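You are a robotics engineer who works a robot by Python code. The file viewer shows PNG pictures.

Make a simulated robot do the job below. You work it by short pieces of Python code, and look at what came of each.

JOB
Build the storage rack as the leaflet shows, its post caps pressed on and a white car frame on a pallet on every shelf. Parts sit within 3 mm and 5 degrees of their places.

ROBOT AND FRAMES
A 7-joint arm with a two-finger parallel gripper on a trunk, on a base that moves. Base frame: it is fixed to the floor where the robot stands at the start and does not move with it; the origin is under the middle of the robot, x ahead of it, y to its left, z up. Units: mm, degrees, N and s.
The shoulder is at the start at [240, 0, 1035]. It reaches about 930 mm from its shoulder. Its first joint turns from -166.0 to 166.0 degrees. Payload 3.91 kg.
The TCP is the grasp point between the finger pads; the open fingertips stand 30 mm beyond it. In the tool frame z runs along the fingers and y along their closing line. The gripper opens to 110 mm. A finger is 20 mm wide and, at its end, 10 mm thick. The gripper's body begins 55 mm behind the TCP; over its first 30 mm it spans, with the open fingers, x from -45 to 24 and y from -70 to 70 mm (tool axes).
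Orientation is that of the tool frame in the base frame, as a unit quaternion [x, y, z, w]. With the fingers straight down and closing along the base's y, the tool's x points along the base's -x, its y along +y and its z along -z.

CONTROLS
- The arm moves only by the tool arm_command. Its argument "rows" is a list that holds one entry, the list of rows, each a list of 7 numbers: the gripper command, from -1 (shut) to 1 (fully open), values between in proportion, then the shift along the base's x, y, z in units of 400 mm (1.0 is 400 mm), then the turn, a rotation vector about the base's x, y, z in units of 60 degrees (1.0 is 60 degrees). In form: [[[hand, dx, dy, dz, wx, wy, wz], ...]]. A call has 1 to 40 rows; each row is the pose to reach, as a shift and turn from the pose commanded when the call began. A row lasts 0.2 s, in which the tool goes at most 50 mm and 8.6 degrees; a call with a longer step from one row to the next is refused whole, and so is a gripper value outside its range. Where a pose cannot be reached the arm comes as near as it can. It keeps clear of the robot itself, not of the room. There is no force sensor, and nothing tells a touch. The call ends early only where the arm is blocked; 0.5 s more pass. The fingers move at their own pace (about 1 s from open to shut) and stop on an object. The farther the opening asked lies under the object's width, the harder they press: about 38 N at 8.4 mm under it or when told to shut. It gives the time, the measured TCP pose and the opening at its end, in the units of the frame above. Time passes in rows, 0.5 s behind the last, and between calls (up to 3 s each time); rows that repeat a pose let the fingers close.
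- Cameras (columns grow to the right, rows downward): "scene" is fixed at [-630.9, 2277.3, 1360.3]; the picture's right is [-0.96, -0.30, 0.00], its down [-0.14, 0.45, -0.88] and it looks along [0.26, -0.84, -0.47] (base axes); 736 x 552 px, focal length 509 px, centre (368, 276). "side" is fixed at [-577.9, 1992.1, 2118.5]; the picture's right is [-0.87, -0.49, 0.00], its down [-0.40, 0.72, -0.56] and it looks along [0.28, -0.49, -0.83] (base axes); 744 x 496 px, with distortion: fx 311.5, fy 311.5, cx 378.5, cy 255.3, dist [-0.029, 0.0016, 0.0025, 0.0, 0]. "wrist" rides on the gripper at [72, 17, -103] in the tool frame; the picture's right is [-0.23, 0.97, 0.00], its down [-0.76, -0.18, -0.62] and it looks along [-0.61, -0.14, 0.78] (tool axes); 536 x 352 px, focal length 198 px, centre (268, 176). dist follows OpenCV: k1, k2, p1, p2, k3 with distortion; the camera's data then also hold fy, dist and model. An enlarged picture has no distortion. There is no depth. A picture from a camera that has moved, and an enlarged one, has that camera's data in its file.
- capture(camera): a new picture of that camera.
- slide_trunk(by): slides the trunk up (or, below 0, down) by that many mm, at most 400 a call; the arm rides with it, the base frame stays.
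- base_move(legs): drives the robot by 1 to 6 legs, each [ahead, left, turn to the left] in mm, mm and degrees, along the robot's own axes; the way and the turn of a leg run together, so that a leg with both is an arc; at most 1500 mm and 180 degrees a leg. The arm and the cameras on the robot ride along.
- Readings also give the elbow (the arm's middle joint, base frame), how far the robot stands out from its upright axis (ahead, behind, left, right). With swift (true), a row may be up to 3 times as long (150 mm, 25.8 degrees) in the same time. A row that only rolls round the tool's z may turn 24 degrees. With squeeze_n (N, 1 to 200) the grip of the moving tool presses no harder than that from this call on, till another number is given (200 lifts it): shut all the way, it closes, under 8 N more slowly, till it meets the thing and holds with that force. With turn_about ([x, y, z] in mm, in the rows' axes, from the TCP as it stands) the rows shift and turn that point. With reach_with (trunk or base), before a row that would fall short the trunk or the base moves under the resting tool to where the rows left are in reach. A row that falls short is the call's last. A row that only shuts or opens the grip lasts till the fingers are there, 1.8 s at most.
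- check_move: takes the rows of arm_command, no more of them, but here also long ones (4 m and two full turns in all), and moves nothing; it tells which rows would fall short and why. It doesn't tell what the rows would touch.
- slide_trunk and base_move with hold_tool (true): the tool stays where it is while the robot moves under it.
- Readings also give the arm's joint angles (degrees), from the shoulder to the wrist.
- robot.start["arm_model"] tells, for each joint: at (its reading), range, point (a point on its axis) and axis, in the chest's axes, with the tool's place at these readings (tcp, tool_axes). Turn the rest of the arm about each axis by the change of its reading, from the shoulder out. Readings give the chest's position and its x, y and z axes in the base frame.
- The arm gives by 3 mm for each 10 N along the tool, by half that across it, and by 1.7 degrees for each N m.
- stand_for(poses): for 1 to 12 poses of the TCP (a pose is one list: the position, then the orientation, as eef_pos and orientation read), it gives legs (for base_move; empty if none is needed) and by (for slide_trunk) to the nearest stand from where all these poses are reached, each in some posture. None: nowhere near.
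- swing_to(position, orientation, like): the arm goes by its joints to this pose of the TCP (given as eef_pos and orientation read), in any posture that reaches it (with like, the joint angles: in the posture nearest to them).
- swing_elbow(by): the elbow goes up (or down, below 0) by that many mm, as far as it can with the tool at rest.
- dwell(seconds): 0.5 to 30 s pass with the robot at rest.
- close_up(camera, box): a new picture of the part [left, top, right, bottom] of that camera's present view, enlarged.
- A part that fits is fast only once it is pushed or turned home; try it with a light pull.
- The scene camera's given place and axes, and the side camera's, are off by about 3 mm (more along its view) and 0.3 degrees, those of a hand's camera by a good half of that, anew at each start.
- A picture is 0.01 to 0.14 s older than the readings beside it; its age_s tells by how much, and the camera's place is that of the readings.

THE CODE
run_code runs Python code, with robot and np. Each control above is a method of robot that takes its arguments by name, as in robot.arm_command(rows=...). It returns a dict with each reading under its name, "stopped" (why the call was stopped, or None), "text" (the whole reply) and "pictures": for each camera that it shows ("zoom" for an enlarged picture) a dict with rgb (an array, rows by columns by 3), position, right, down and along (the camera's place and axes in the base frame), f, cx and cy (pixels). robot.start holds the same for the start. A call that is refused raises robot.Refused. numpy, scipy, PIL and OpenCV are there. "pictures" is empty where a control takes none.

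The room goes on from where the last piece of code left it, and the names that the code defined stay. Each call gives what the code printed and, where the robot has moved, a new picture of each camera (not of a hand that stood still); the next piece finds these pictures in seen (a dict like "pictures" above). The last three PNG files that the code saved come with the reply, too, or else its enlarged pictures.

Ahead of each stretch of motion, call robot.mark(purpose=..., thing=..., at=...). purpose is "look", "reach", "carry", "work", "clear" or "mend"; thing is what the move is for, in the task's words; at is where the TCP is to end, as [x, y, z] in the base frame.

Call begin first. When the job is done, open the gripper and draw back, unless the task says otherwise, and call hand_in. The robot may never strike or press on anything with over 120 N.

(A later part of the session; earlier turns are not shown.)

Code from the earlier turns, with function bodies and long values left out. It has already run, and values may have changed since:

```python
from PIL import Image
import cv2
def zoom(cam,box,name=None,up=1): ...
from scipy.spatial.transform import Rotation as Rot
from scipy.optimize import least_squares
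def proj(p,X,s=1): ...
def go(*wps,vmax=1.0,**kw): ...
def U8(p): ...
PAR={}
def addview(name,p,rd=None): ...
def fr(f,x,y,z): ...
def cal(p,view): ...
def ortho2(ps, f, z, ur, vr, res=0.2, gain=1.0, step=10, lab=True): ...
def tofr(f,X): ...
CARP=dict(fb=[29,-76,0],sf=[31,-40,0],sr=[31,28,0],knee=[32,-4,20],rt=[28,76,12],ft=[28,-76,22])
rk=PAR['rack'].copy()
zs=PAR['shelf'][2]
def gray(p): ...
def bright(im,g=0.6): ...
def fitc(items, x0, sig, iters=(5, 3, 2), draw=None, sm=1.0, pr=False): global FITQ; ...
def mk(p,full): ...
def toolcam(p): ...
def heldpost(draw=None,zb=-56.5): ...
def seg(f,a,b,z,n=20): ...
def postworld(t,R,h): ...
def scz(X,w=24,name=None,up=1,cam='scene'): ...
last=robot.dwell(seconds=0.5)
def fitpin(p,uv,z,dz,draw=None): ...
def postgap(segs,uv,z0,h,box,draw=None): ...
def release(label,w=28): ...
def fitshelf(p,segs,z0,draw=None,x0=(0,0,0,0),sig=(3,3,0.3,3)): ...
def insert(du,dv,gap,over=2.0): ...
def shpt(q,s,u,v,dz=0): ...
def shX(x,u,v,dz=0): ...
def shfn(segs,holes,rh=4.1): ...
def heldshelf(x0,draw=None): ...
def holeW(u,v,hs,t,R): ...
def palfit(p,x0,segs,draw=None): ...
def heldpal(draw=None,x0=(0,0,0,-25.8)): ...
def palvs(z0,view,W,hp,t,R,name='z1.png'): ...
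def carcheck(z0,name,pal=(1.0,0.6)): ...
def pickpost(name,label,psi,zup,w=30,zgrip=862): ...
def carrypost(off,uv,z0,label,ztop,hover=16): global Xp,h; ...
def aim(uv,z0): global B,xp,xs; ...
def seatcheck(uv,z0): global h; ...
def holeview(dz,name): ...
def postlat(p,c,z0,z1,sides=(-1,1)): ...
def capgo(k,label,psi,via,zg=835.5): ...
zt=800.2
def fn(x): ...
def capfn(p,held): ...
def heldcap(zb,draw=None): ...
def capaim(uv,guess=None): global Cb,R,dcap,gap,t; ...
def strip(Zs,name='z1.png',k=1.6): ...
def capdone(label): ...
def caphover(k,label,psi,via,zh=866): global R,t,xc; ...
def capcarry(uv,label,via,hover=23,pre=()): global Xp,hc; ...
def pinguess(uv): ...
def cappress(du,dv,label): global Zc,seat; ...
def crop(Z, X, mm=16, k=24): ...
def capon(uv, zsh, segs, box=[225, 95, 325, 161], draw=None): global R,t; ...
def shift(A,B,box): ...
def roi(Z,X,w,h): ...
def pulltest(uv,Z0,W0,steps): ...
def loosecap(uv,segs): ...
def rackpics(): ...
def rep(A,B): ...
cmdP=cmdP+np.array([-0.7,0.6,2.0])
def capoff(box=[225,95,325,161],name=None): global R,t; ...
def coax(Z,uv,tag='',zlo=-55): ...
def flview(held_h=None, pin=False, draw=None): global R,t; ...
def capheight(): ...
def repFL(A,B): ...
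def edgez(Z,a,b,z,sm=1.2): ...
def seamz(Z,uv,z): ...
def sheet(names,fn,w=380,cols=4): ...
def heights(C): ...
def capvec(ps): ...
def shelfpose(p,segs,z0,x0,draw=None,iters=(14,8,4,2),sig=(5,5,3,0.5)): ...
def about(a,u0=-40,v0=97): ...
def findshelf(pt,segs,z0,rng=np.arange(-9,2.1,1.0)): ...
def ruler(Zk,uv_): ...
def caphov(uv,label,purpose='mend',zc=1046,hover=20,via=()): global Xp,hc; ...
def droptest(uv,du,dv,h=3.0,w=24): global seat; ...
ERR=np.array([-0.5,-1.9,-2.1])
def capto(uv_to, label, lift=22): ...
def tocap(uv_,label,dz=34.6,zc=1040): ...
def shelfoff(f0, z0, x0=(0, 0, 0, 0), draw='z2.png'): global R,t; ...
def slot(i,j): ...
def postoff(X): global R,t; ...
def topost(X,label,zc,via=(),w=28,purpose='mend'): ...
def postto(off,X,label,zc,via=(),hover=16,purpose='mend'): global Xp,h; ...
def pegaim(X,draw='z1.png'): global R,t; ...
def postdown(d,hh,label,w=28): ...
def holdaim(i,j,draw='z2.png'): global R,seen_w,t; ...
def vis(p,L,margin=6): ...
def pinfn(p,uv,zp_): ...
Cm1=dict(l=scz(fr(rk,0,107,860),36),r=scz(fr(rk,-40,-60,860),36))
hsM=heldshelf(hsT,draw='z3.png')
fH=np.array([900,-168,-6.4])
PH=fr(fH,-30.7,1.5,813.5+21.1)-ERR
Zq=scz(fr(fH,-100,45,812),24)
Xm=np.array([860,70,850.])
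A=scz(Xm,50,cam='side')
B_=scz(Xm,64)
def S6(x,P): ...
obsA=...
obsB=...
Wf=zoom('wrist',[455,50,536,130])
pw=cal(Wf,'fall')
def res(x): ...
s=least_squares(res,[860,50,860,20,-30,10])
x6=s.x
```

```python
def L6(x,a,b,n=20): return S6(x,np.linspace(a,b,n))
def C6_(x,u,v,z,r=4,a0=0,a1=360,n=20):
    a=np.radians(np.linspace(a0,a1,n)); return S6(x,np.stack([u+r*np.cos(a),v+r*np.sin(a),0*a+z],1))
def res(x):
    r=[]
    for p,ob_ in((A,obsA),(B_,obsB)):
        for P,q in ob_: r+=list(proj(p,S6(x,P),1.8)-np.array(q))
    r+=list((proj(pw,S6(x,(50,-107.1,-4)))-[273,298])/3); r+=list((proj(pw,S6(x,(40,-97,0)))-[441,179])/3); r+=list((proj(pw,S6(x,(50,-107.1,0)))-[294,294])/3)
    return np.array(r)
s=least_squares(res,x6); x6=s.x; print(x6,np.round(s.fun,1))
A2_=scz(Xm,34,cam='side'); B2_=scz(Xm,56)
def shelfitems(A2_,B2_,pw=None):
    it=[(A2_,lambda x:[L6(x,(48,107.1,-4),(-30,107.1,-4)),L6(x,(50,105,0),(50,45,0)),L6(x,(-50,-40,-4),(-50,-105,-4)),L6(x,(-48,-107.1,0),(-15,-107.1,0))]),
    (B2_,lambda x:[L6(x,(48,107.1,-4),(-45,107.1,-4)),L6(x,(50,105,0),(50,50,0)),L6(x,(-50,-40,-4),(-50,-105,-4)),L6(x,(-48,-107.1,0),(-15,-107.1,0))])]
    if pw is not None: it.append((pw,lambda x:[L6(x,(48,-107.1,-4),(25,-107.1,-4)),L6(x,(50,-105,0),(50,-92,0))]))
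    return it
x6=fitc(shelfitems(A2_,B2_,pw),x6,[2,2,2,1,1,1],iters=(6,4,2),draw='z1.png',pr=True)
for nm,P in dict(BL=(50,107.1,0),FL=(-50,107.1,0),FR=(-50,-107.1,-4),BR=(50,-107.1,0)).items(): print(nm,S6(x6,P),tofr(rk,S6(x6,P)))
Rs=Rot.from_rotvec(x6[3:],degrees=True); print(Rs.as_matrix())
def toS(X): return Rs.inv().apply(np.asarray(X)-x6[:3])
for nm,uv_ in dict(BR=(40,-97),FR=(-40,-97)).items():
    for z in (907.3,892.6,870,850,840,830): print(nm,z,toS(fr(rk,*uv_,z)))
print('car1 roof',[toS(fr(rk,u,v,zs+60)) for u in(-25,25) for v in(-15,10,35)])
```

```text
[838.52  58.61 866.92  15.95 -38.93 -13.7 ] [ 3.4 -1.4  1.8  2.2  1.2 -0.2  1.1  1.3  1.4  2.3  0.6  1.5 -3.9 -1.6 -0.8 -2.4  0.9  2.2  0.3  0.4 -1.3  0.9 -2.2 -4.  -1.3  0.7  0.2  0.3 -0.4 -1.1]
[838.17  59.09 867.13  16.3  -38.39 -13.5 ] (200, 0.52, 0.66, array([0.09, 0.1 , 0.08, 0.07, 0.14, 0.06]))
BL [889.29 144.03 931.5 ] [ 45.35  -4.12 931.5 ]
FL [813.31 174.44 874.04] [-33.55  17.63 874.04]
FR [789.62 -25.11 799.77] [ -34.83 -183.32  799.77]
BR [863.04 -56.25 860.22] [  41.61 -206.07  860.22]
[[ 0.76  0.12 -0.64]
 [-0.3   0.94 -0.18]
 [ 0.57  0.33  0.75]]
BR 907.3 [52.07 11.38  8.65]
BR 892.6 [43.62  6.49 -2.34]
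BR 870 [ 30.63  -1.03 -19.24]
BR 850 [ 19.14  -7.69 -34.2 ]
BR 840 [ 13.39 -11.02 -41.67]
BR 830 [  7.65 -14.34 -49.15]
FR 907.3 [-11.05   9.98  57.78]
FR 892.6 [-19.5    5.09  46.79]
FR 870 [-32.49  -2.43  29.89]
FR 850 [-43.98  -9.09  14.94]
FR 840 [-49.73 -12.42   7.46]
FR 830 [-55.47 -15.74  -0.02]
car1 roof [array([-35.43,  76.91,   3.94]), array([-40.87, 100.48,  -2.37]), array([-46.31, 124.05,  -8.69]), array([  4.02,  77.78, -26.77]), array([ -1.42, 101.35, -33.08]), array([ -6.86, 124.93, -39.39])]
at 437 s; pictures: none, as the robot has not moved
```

```python
def overlay(p,x6,k=1.8,posts=True):
    im=cv2.resize(bright(U8(p),0.85),None,fx=k,fy=k,interpolation=cv2.INTER_CUBIC)
    cs=[(50,107.1),(-50,107.1),(-50,-107.1),(50,-107.1)]
    for i in range(4):
        for u,v in proj(p,L6(x6,cs[i]+(0,),cs[(i+1)%4]+(0,),40),k): cv2.circle(im,(int(u),int(v)),1,(255,0,0),-1)
    if posts:
        for uv_ in[(40,97),(-40,97),(40,-97),(-40,-97)]:
            for u,v in proj(p,np.linspace(fr(rk,*uv_,zs),fr(rk,*uv_,907.3),20),k): cv2.circle(im,(int(u),int(v)),1,(0,255,0),-1)
    return im
Image.fromarray(overlay(A2_,x6)).save('z1.png'); Image.fromarray(overlay(B2_,x6)).save('z2.png')
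Zq=scz(fr(rk,40,-97,870),24); Image.fromarray(overlay(Zq,x6,1.3)).save('z3.png')
```

```text
at 437 s; pictures: z1.png, z2.png, z3.png
```

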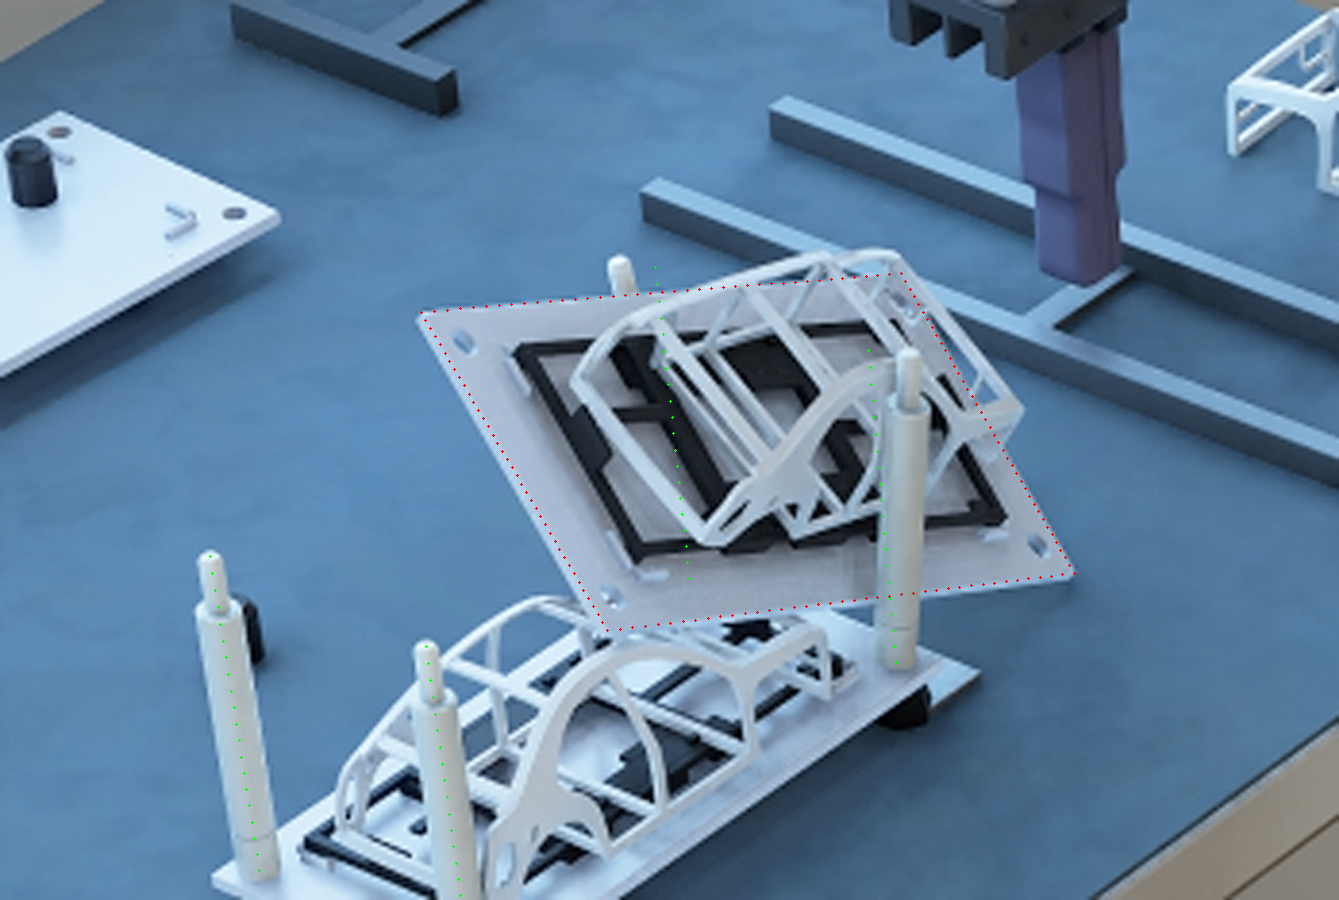

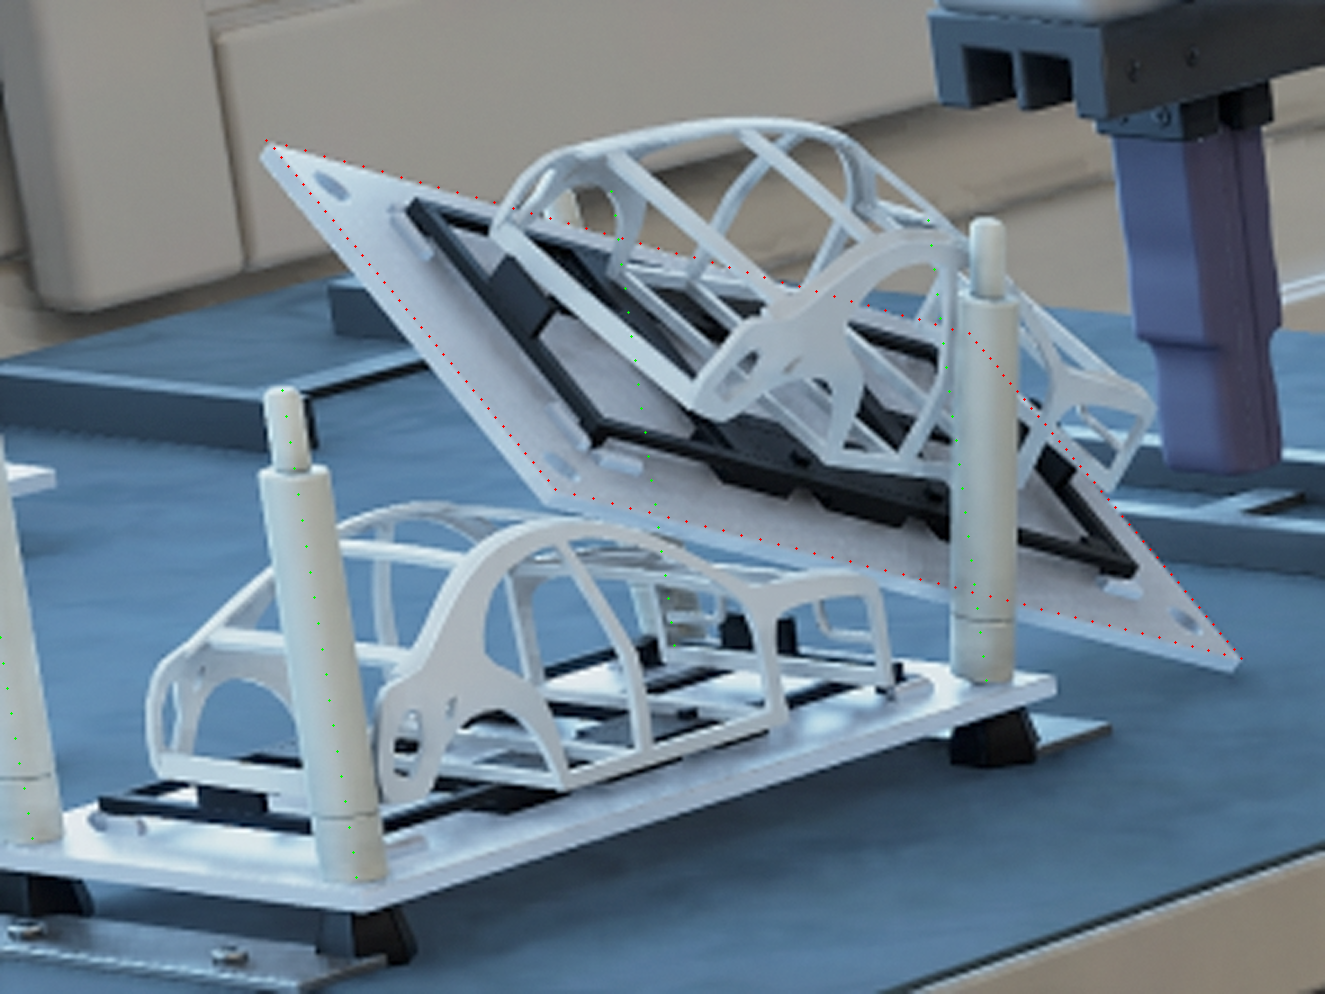

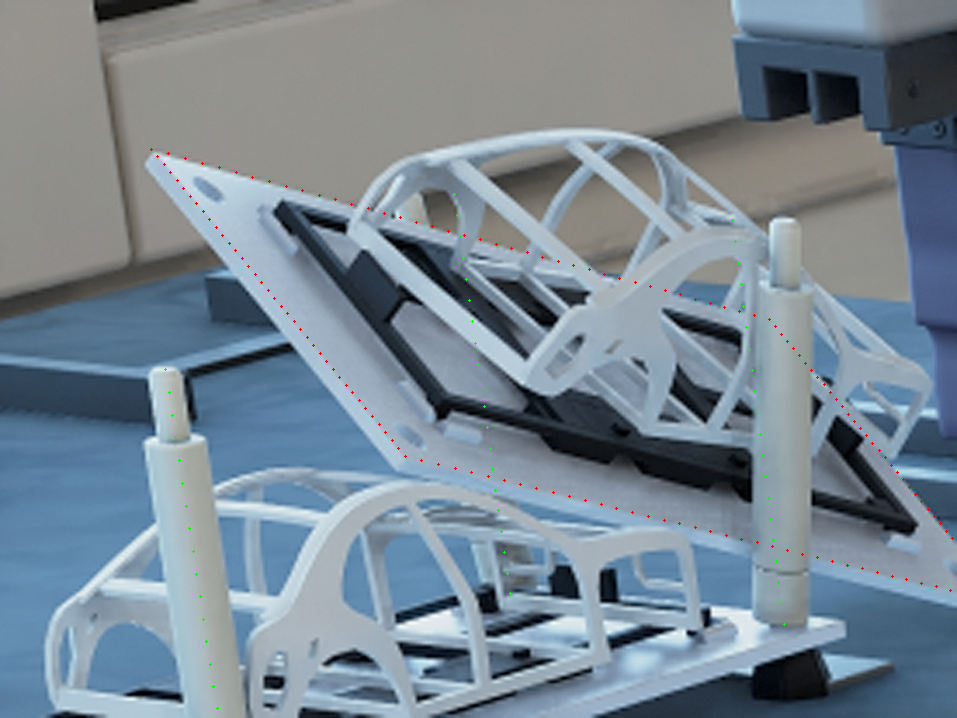

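```python
def carpts(du=0,dv=0,dz=5.9): return {n+sd:np.array([a*PAR['c_'+n][0]+du,PAR['c_'+n][1]+dv,PAR['c_'+n][2]+dz]) for n in CARP for sd,a in(('N',-1),('F',1))}
Xc=S6(x6,(0,0,25))
for cam,w,nm in(('scene',40,'z1.png'),('side',22,'z2.png')):
    acc=[]
    for k in range(6): Zq=scz(Xc,w,cam=cam); acc.append(U8(Zq).astype(float))
    im=cv2.resize(bright(np.mean(acc,0).astype(np.uint8),0.8),None,fx=1.8,fy=1.8,interpolation=cv2.INTER_CUBIC)
    for n,P in carpts(0.5,0.5).items():
        u,v=proj(Zq,S6(x6,P),1.8); cv2.drawMarker(im,(int(u),int(v)),(255,0,0),cv2.MARKER_CROSS,10,1); cv2.putText(im,n,(int(u)+4,int(v)-4),0,0.4,(255,0,0),1)
    for a in(-1,1):
        for b in(-1,1):
            u,v=proj(Zq,S6(x6,(a*32.9,b*82.9,5.9)),1.8); cv2.drawMarker(im,(int(u),int(v)),(0,255,0),cv2.MARKER_CROSS,10,1)
    Image.fromarray(im).save(nm)
Zq=scz(fr(rk,0,0,zs+25),36); im=cv2.resize(bright(U8(Zq),0.8),None,fx=1.8,fy=1.8,interpolation=cv2.INTER_CUBIC)
for n,P in carpts(0.5,0.5).items():
    u,v=proj(Zq,fr(rk,P[0],P[1],zs+P[2]),1.8); cv2.drawMarker(im,(int(u),int(v)),(255,0,0),cv2.MARKER_CROSS,10,1); cv2.putText(im,n,(int(u)+4,int(v)-4),0,0.4,(255,0,0),1)
Image.fromarray(im).save('z3.png')
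```

```text
at 437 s; pictures: z1.png, z2.png, z3.png
```

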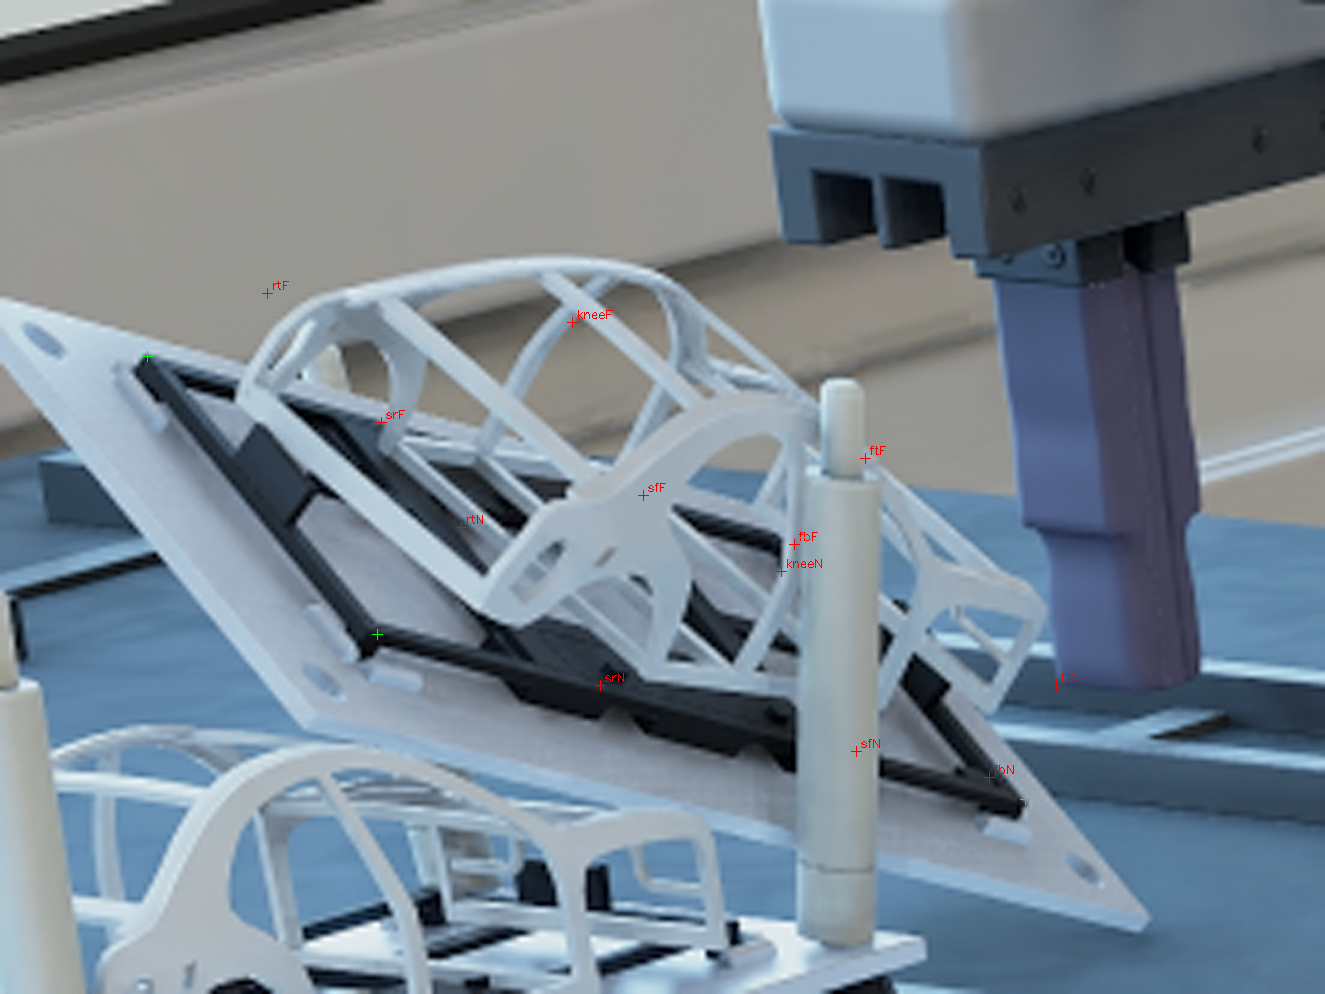

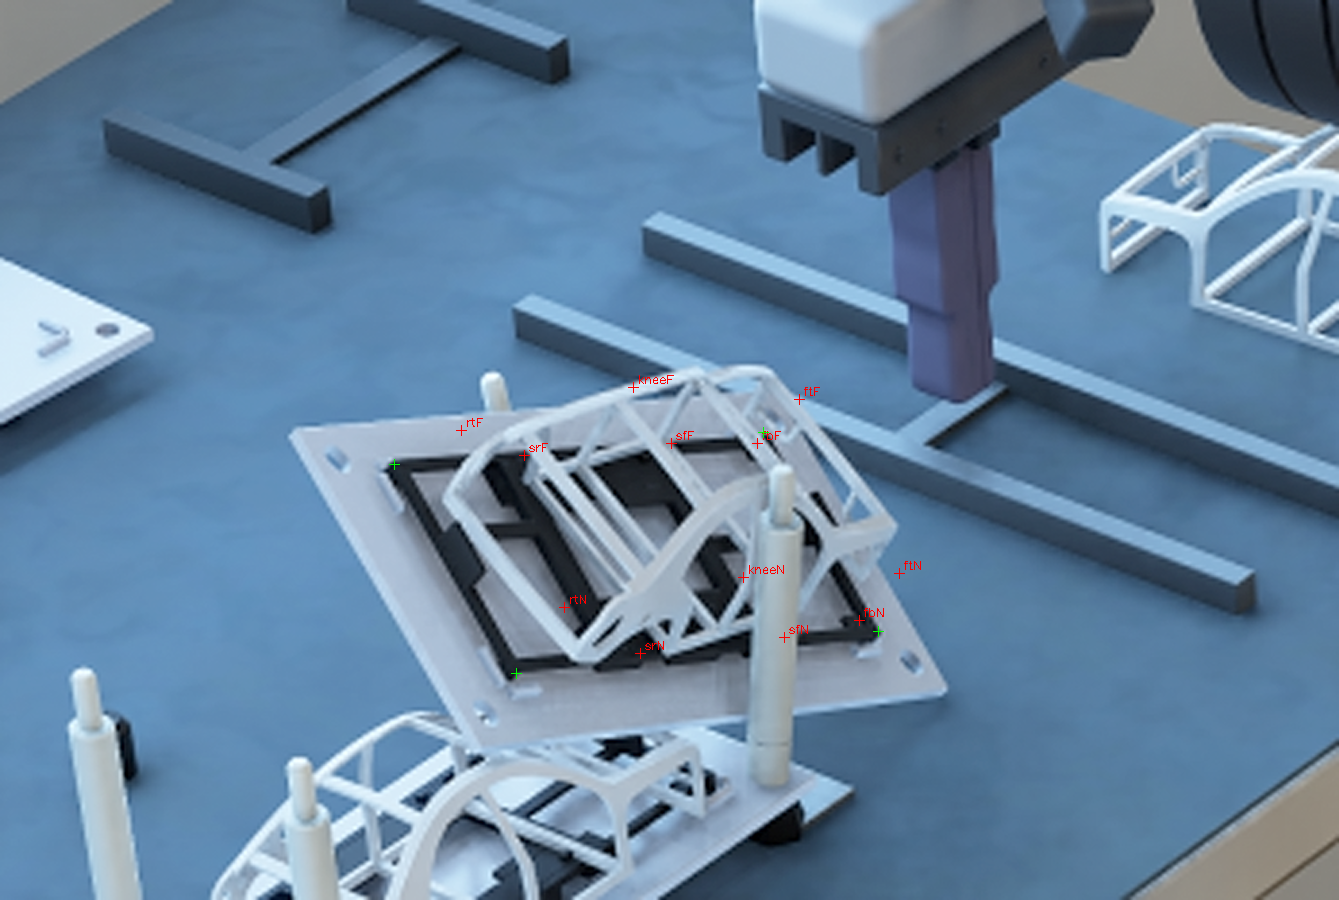

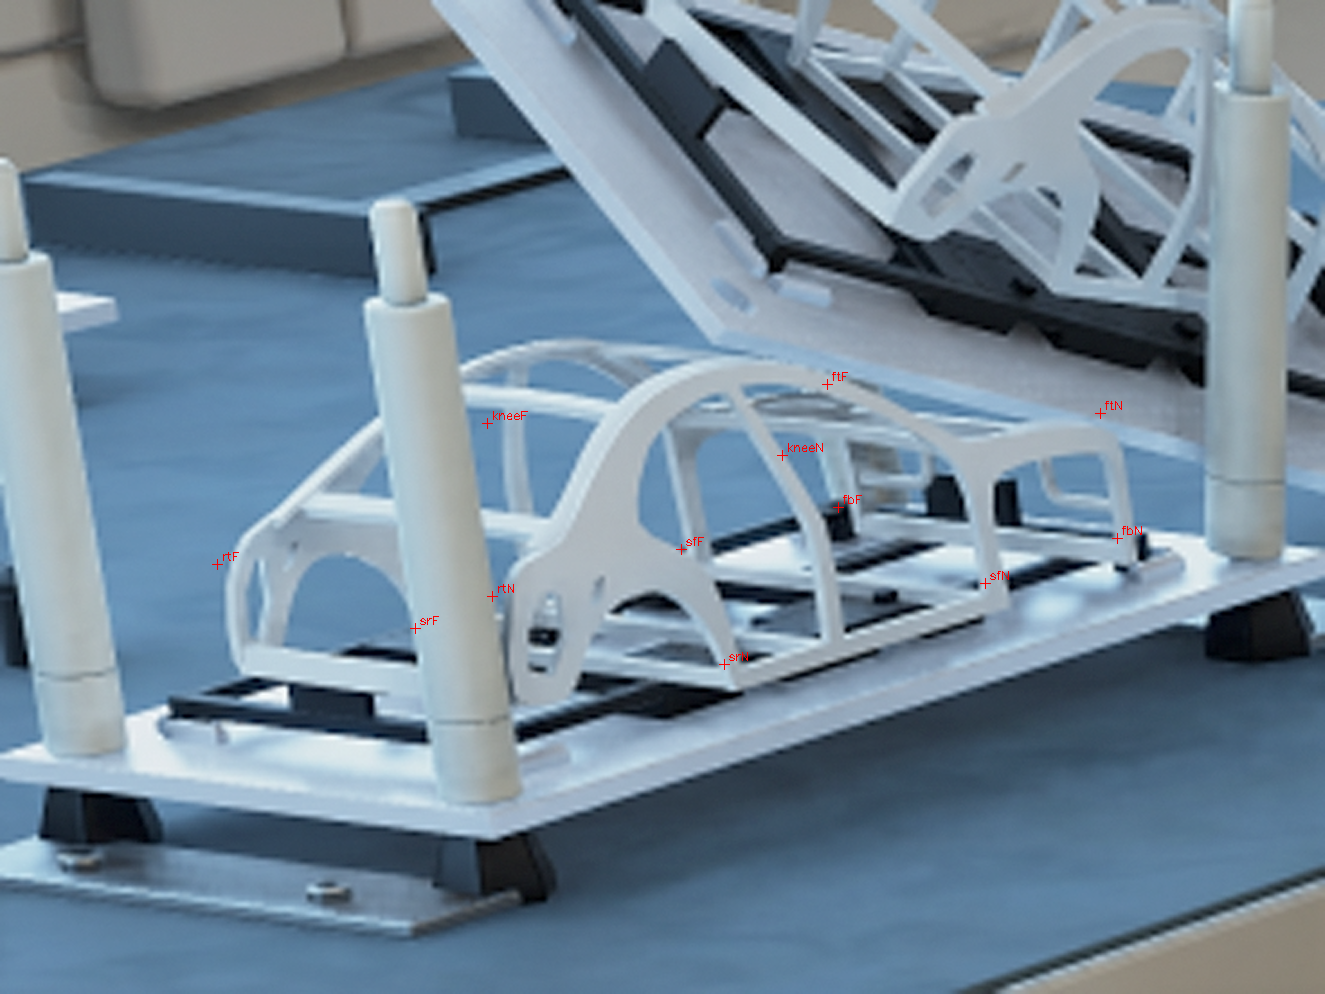

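```python
Cm2=dict(l=scz(fr(rk,0,107,860),36),r=scz(fr(rk,-40,-60,860),36))
Image.fromarray(bright(np.vstack([U8(Cm1['l'])[150:,150:],U8(Cm2['l'])[150:,150:]]),0.8)).resize((1172,1608)).save('z1.png'); Image.fromarray(bright(np.vstack([U8(Cm1['r'])[220:,:586],U8(Cm2['r'])[220:,:586]]),0.8)).resize((1172,1328)).save('z2.png')
Zq=scz(fr(rk,0,20,zs+25),24,cam='side'); Image.fromarray(cv2.resize(bright(U8(Zq),0.8),None,fx=1.6,fy=1.6,interpolation=cv2.INTER_CUBIC)).save('z3.png')
```

```text
at 437 s; pictures: z1.png, z2.png, z3.png
```

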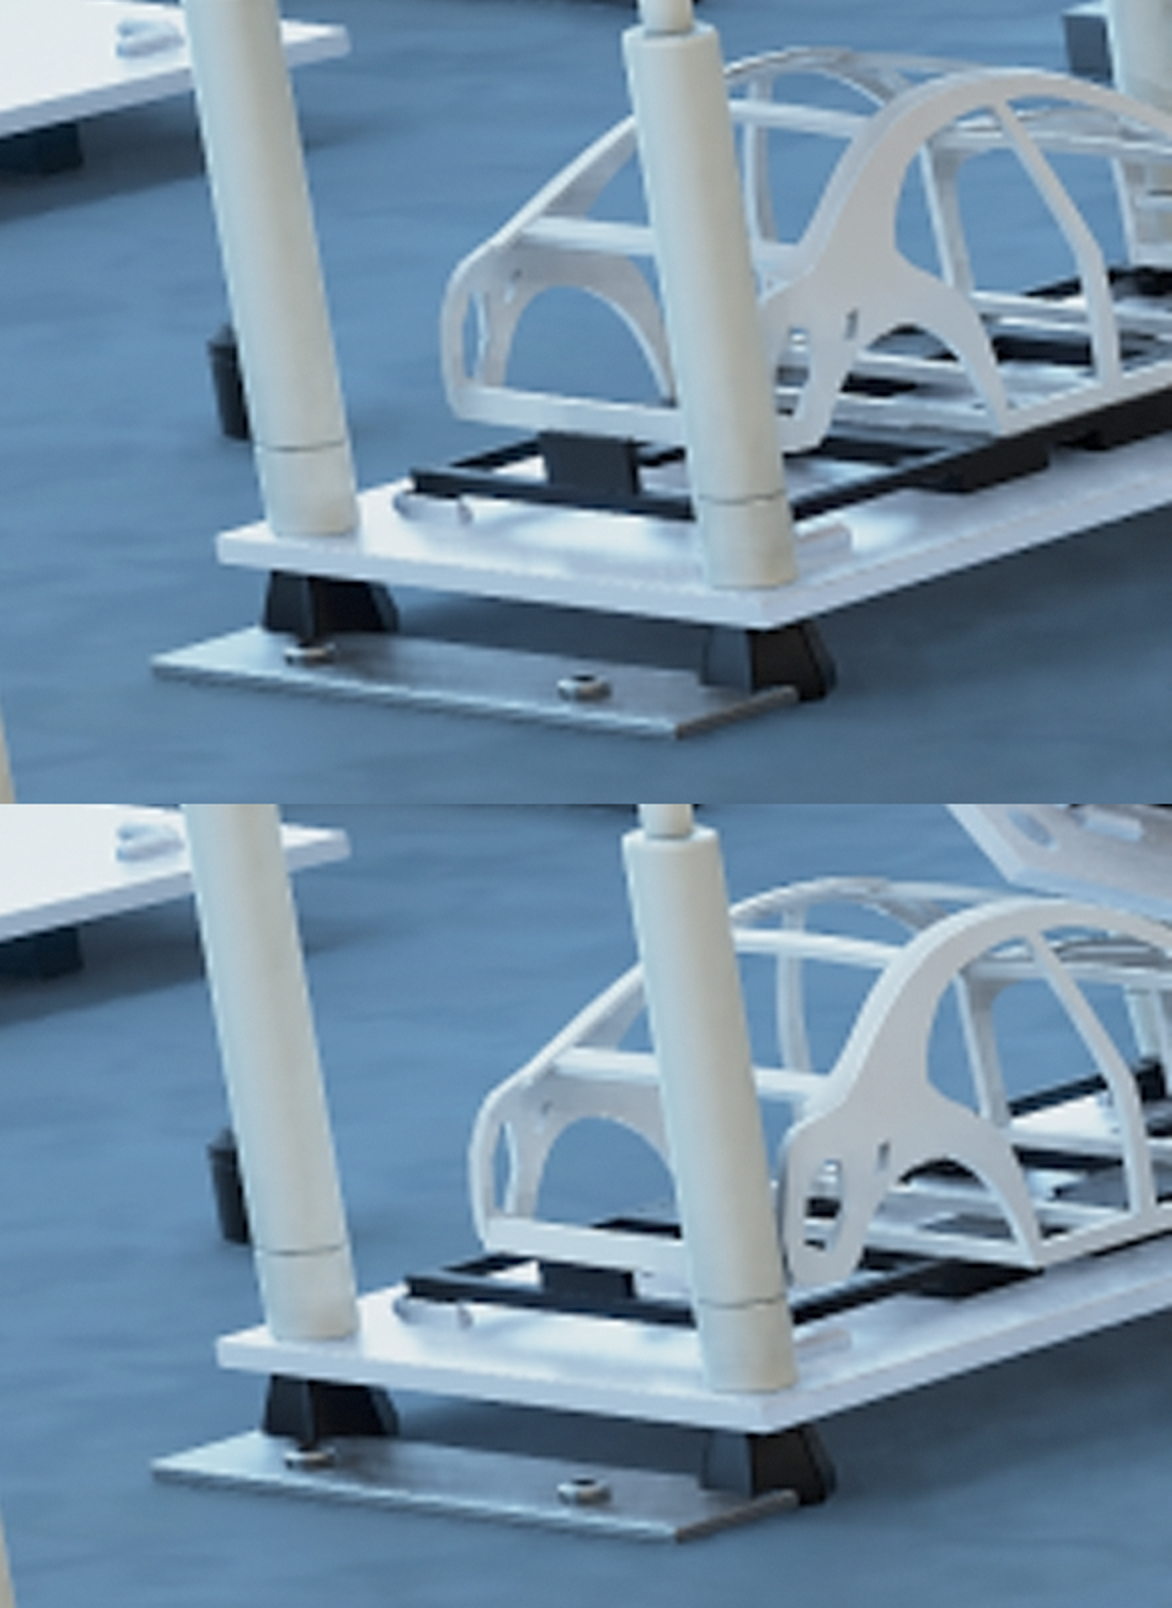

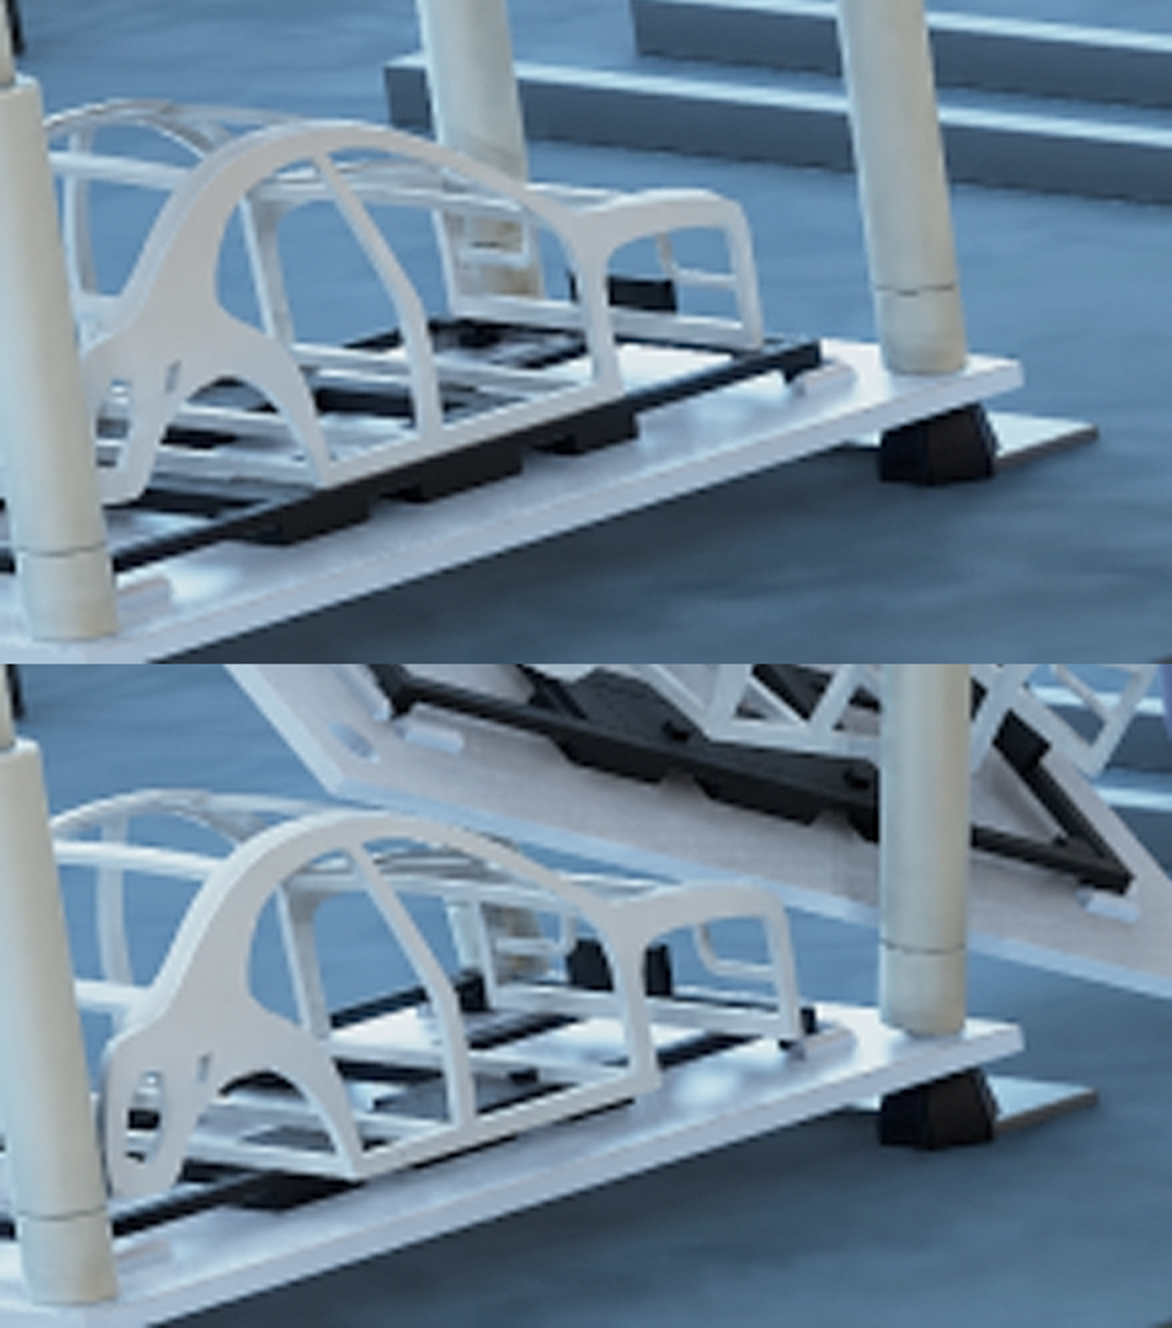

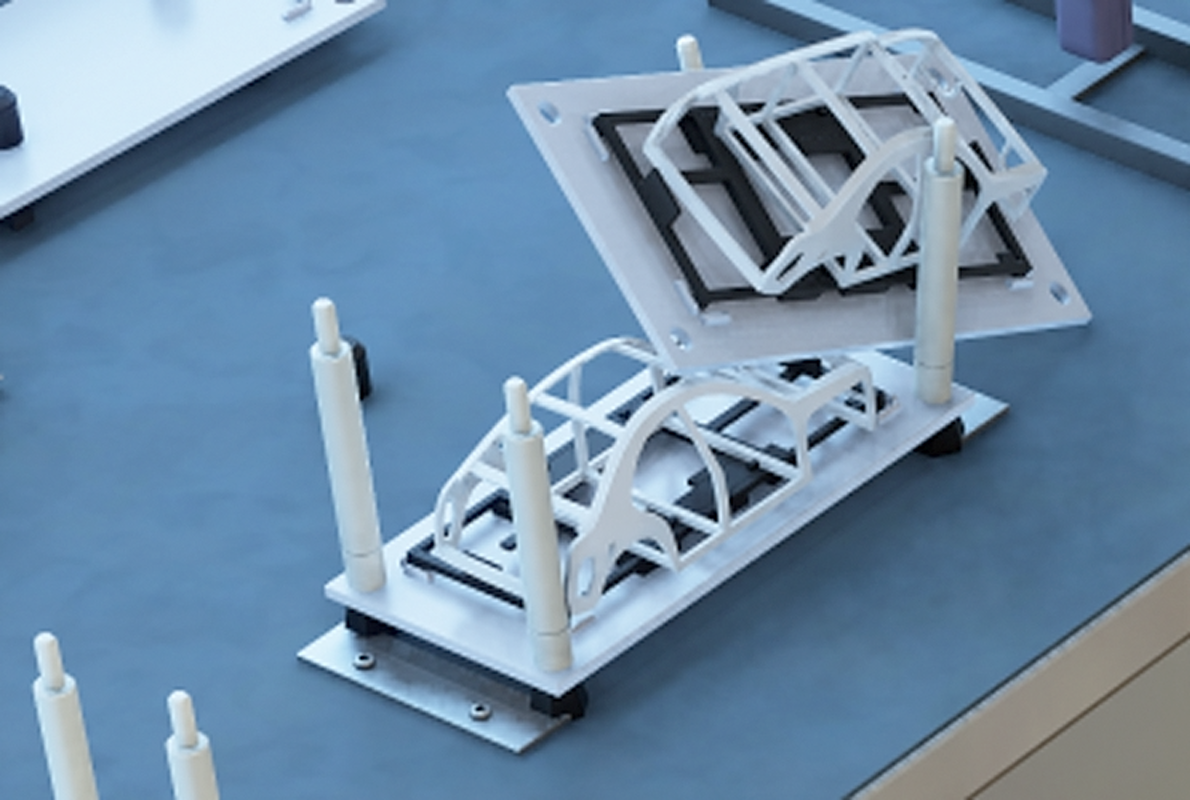

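```python
ims=[]
for Zq in (Cm1['l'],Cm1['r']):
    im=cv2.resize(bright(U8(Zq),0.8),None,fx=2,fy=2,interpolation=cv2.INTER_CUBIC)
    for n,P in carpts(0.5,0.5).items():
        u,v=proj(Zq,fr(rk,P[0],P[1],zs+P[2]),2); cv2.drawMarker(im,(int(u),int(v)),(255,0,0),cv2.MARKER_CROSS,10,1); cv2.putText(im,n,(int(u)+4,int(v)-4),0,0.4,(255,0,0),1)
    ims.append(im)
Image.fromarray(np.hstack([ims[0][300:1000,650:],ims[1][400:1100,:850]])).save('z1.png')
Wq=zoom('wrist',[0,0,200,215]); addview('tmp',Wq,last); pq=cal(Wq,'tmp'); im=cv2.resize(U8(pq),None,fx=2.5,fy=2.5,interpolation=cv2.INTER_CUBIC)
for n,P in carpts(0,0,0).items():
    u,v=proj(pq,fr(PAR['carC'],P[0],P[1],zt+P[2]),2.5); cv2.drawMarker(im,(int(u),int(v)),(255,0,0),cv2.MARKER_CROSS,10,1); cv2.putText(im,n,(int(u)+4,int(v)-4),0,0.4,(255,0,0),1)
Image.fromarray(im).save('z2.png')
Zq=scz(np.r_[PAR['carC'][:2],825],36); Image.fromarray(ortho2([Zq],np.r_[PAR['carC'][:2],0],zt,(-1,1),(-1,1)) if 0 else cv2.resize(bright(U8(Zq),0.8),None,fx=1.8,fy=1.8,interpolation=cv2.INTER_CUBIC)).save('z3.png')
im=np.array(Image.open('z3.png'))
for n,P in carpts(0,0,0).items():
    u,v=proj(Zq,fr(PAR['carC'],P[0],P[1],zt+P[2]),1.8); cv2.drawMarker(im,(int(u),int(v)),(255,0,0),cv2.MARKER_CROSS,10,1); cv2.putText(im,n,(int(u)+4,int(v)-4),0,0.4,(255,0,0),1)
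Image.fromarray(im).save('z3.png')
```

```text
at 437 s; pictures: z1.png, z2.png, z3.png
```

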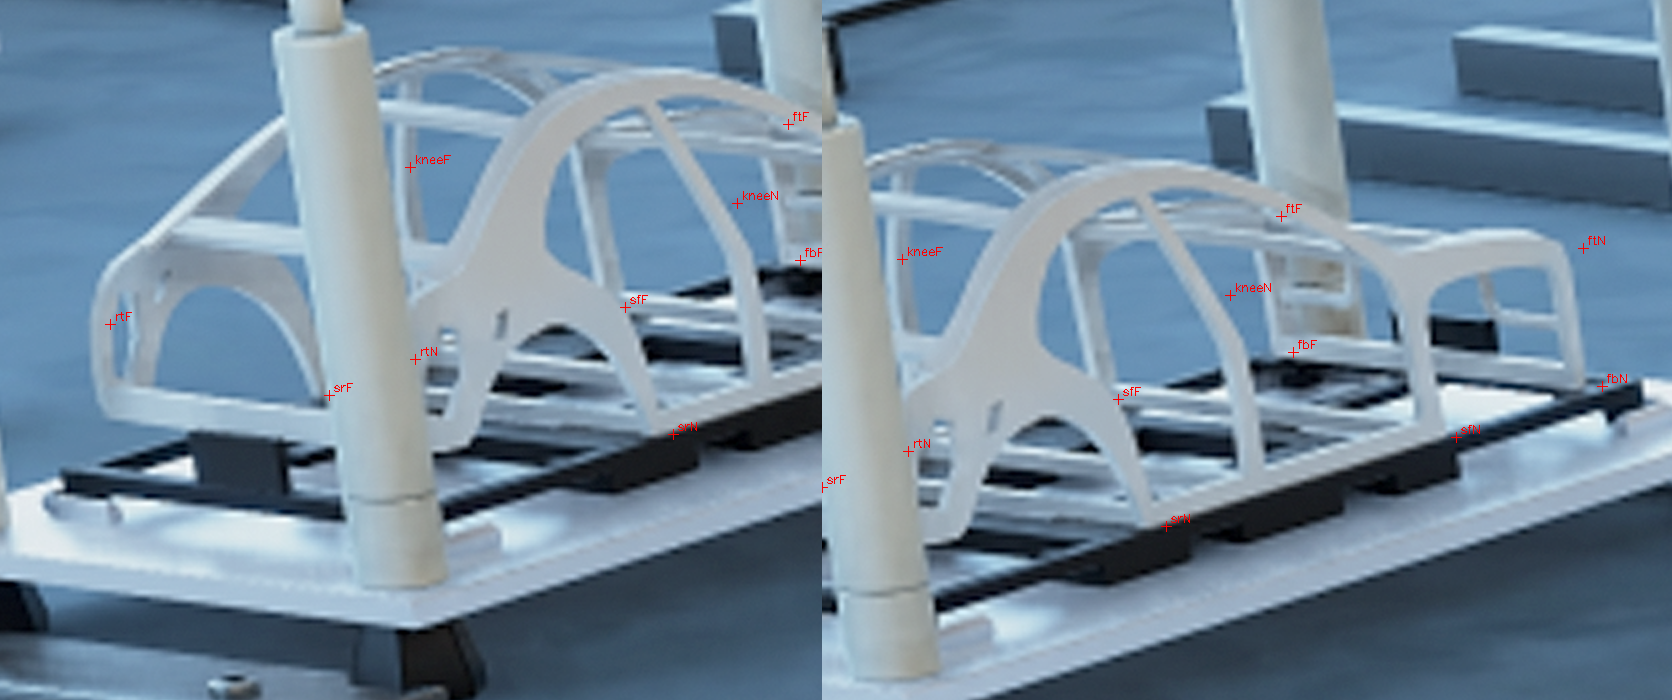

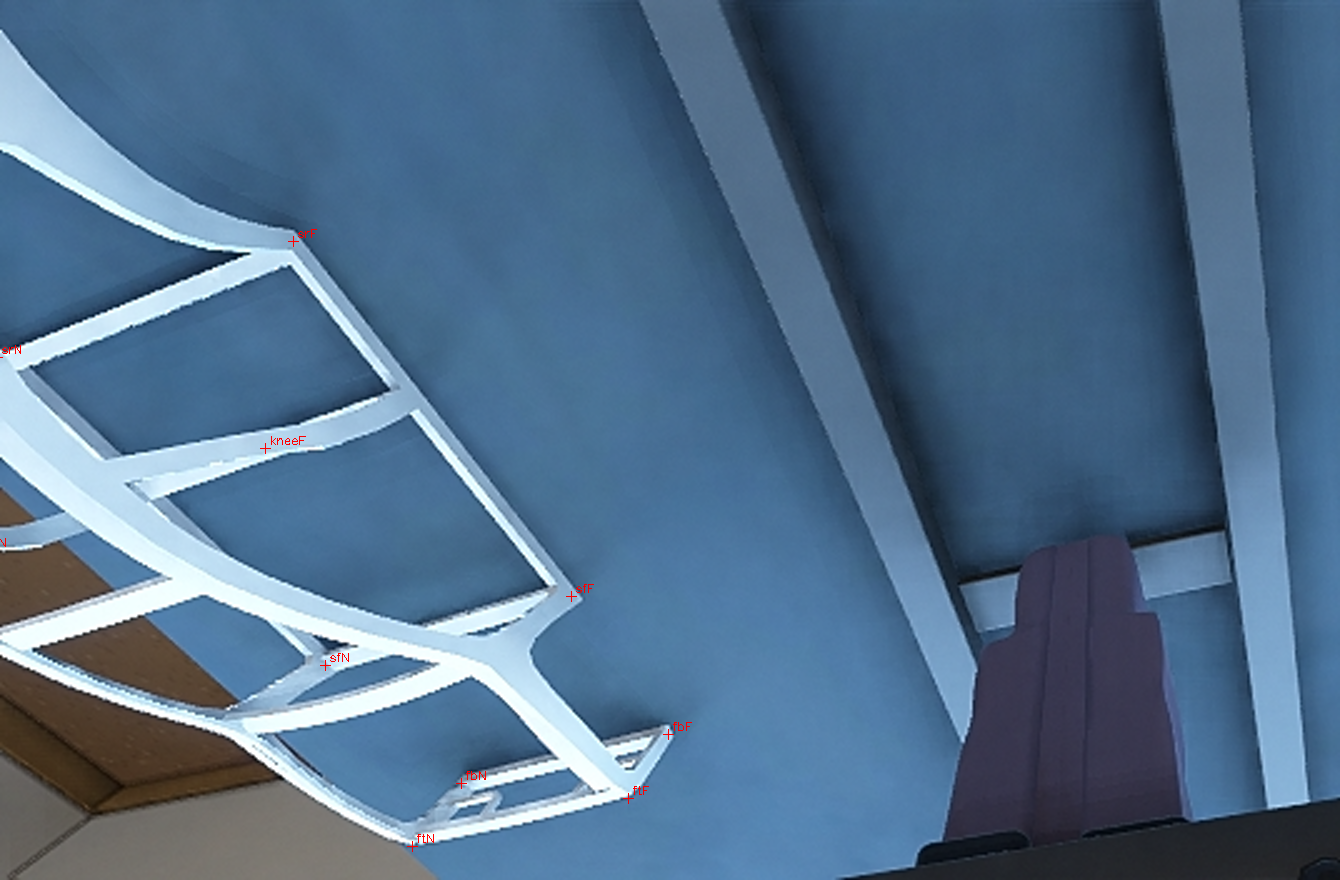

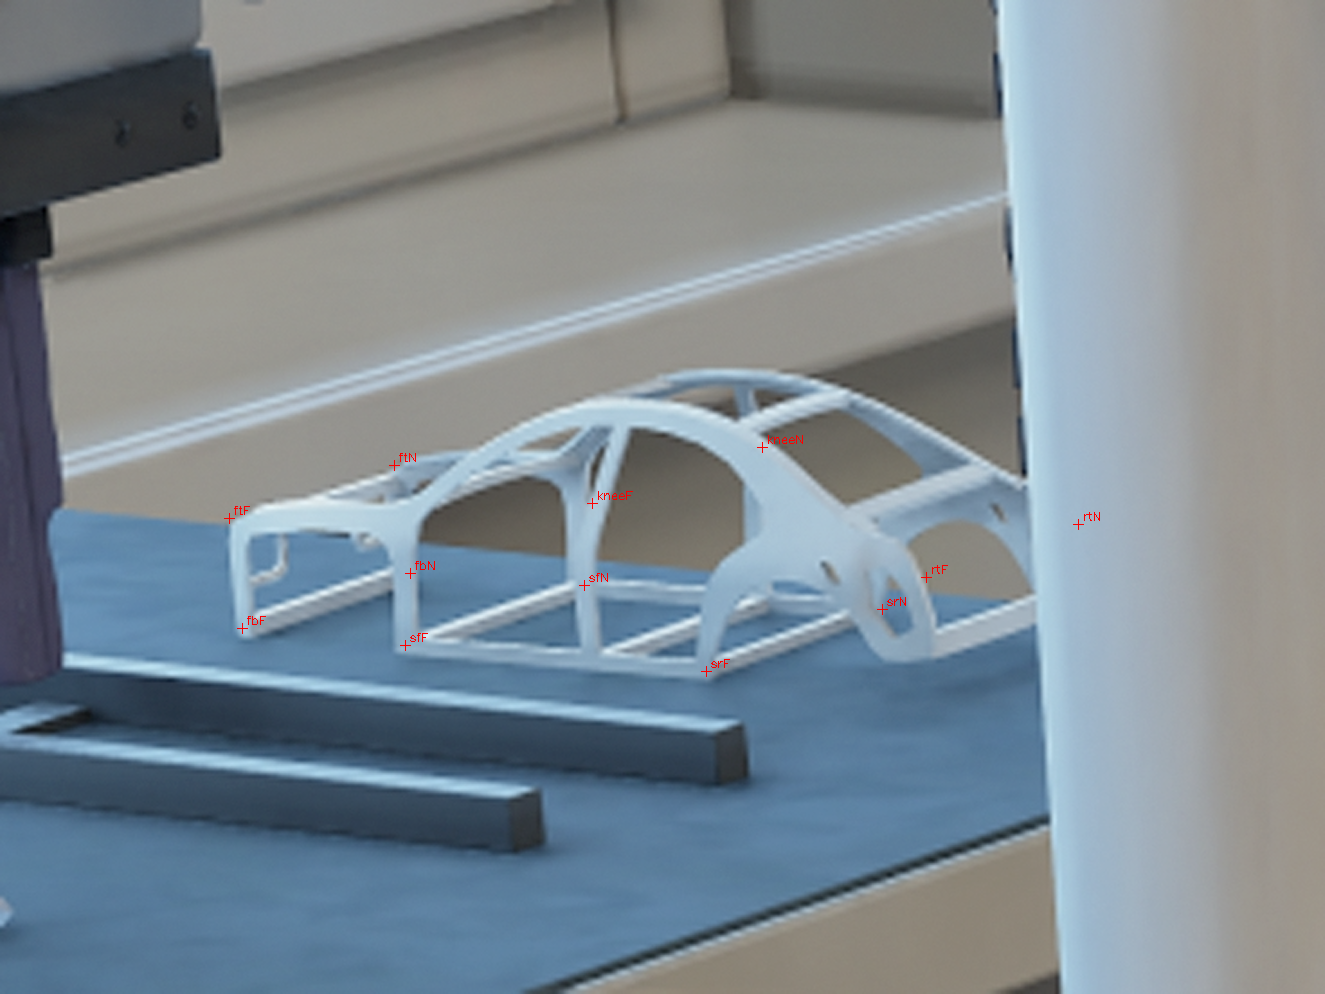

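```python
KP=carpts(0,0,0)
Za=scz(Xc,40); Zb=scz(Xc,22,cam='side')
oa=dict(srN=(652,683),sfN=(882,708),fbN=(992,714),ftN=(1046,608),srF=(390,452)); ob_=dict(srN=(672,652),sfN=(803,613),ftN=(897,524),ftF=(772,368),srF=(527,480))
def res(x): return np.concatenate([proj(p,S6(x,KP[n]),1.8)-np.array(q) for p,o in((Za,oa),(Zb,ob_)) for n,q in o.items()])
s=least_squares(res,np.r_[S6(x6,(0,0,8)),x6[3:]]); c6=s.x; print(c6,np.round(s.fun,1)); Rc=Rot.from_rotvec(c6[3:],degrees=True); print(Rc.as_matrix())
print('in shelf frame',toS(c6[:3]),(Rs.inv()*Rc).as_euler('xyz',degrees=True))
for n in KP: print(n,toS(S6(c6,KP[n])))
# posts' tops
def tri2(items):
    return least_squares(lambda X:np.concatenate([proj(p,X,1.8)-np.array(q) for p,q in items]),[850,50,900]).x
XFR=tri2([(Za,(843,382)),(Zb,(782,468))]); print('FR top',XFR,tofr(rk,XFR),toS(XFR),Rc.inv().apply(XFR-c6[:3]))
ims=[]
for Zq in(Za,Zb):
    im=cv2.resize(bright(U8(Zq),0.8),None,fx=1.8,fy=1.8,interpolation=cv2.INTER_CUBIC)
    for n,P in KP.items():
        u,v=proj(Zq,S6(c6,P),1.8); cv2.drawMarker(im,(int(u),int(v)),(255,0,0),cv2.MARKER_CROSS,10,1); cv2.putText(im,n,(int(u)+4,int(v)-4),0,0.4,(255,0,0),1)
    ims.append(im)
Image.fromarray(np.hstack([ims[0][220:850,180:1120],ims[1][220:850,380:980]])).save('z1.png')
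```

```text
[830.97  59.11 873.11  13.24 -32.73  -5.28] [ 5.7  0.7 -0.5  0.4  2.4 -0.9  4.1  4.1 -7.1 -3.1 -0.1  3.6 -4.1 -3.5  0.9 -1.1 -2.2 -0.  -2.2 -0.9]
[[ 0.84  0.02 -0.55]
 [-0.15  0.97 -0.19]
 [ 0.52  0.24  0.82]]
in shelf frame [-2.05  1.12  9.07] [-0.6   6.62  7.92]
fbN [-20.03 -79.83  13.16]
fbF [ 37.52 -71.82   6.42]
sfN [-27.67 -42.83  13.02]
sfF [ 34.67 -34.16   5.72]
srN [-36.98  22.72  12.45]
srF [25.6  31.43  5.12]
kneeN [-29.08   1.3   41.33]
kneeF [30.53  9.59 34.34]
rtN [-37.37  70.58  31.24]
rtF [17.33 78.19 24.83]
ftN [-16.91 -79.88  33.33]
ftF [ 39.19 -72.08  26.75]
FR top [783.82  55.53 907.01] [ -49.58 -103.83  907.01] [-17.29   3.28  65.17] [-21.18   3.67  54.06]
at 437 s; pictures: z1.png
```

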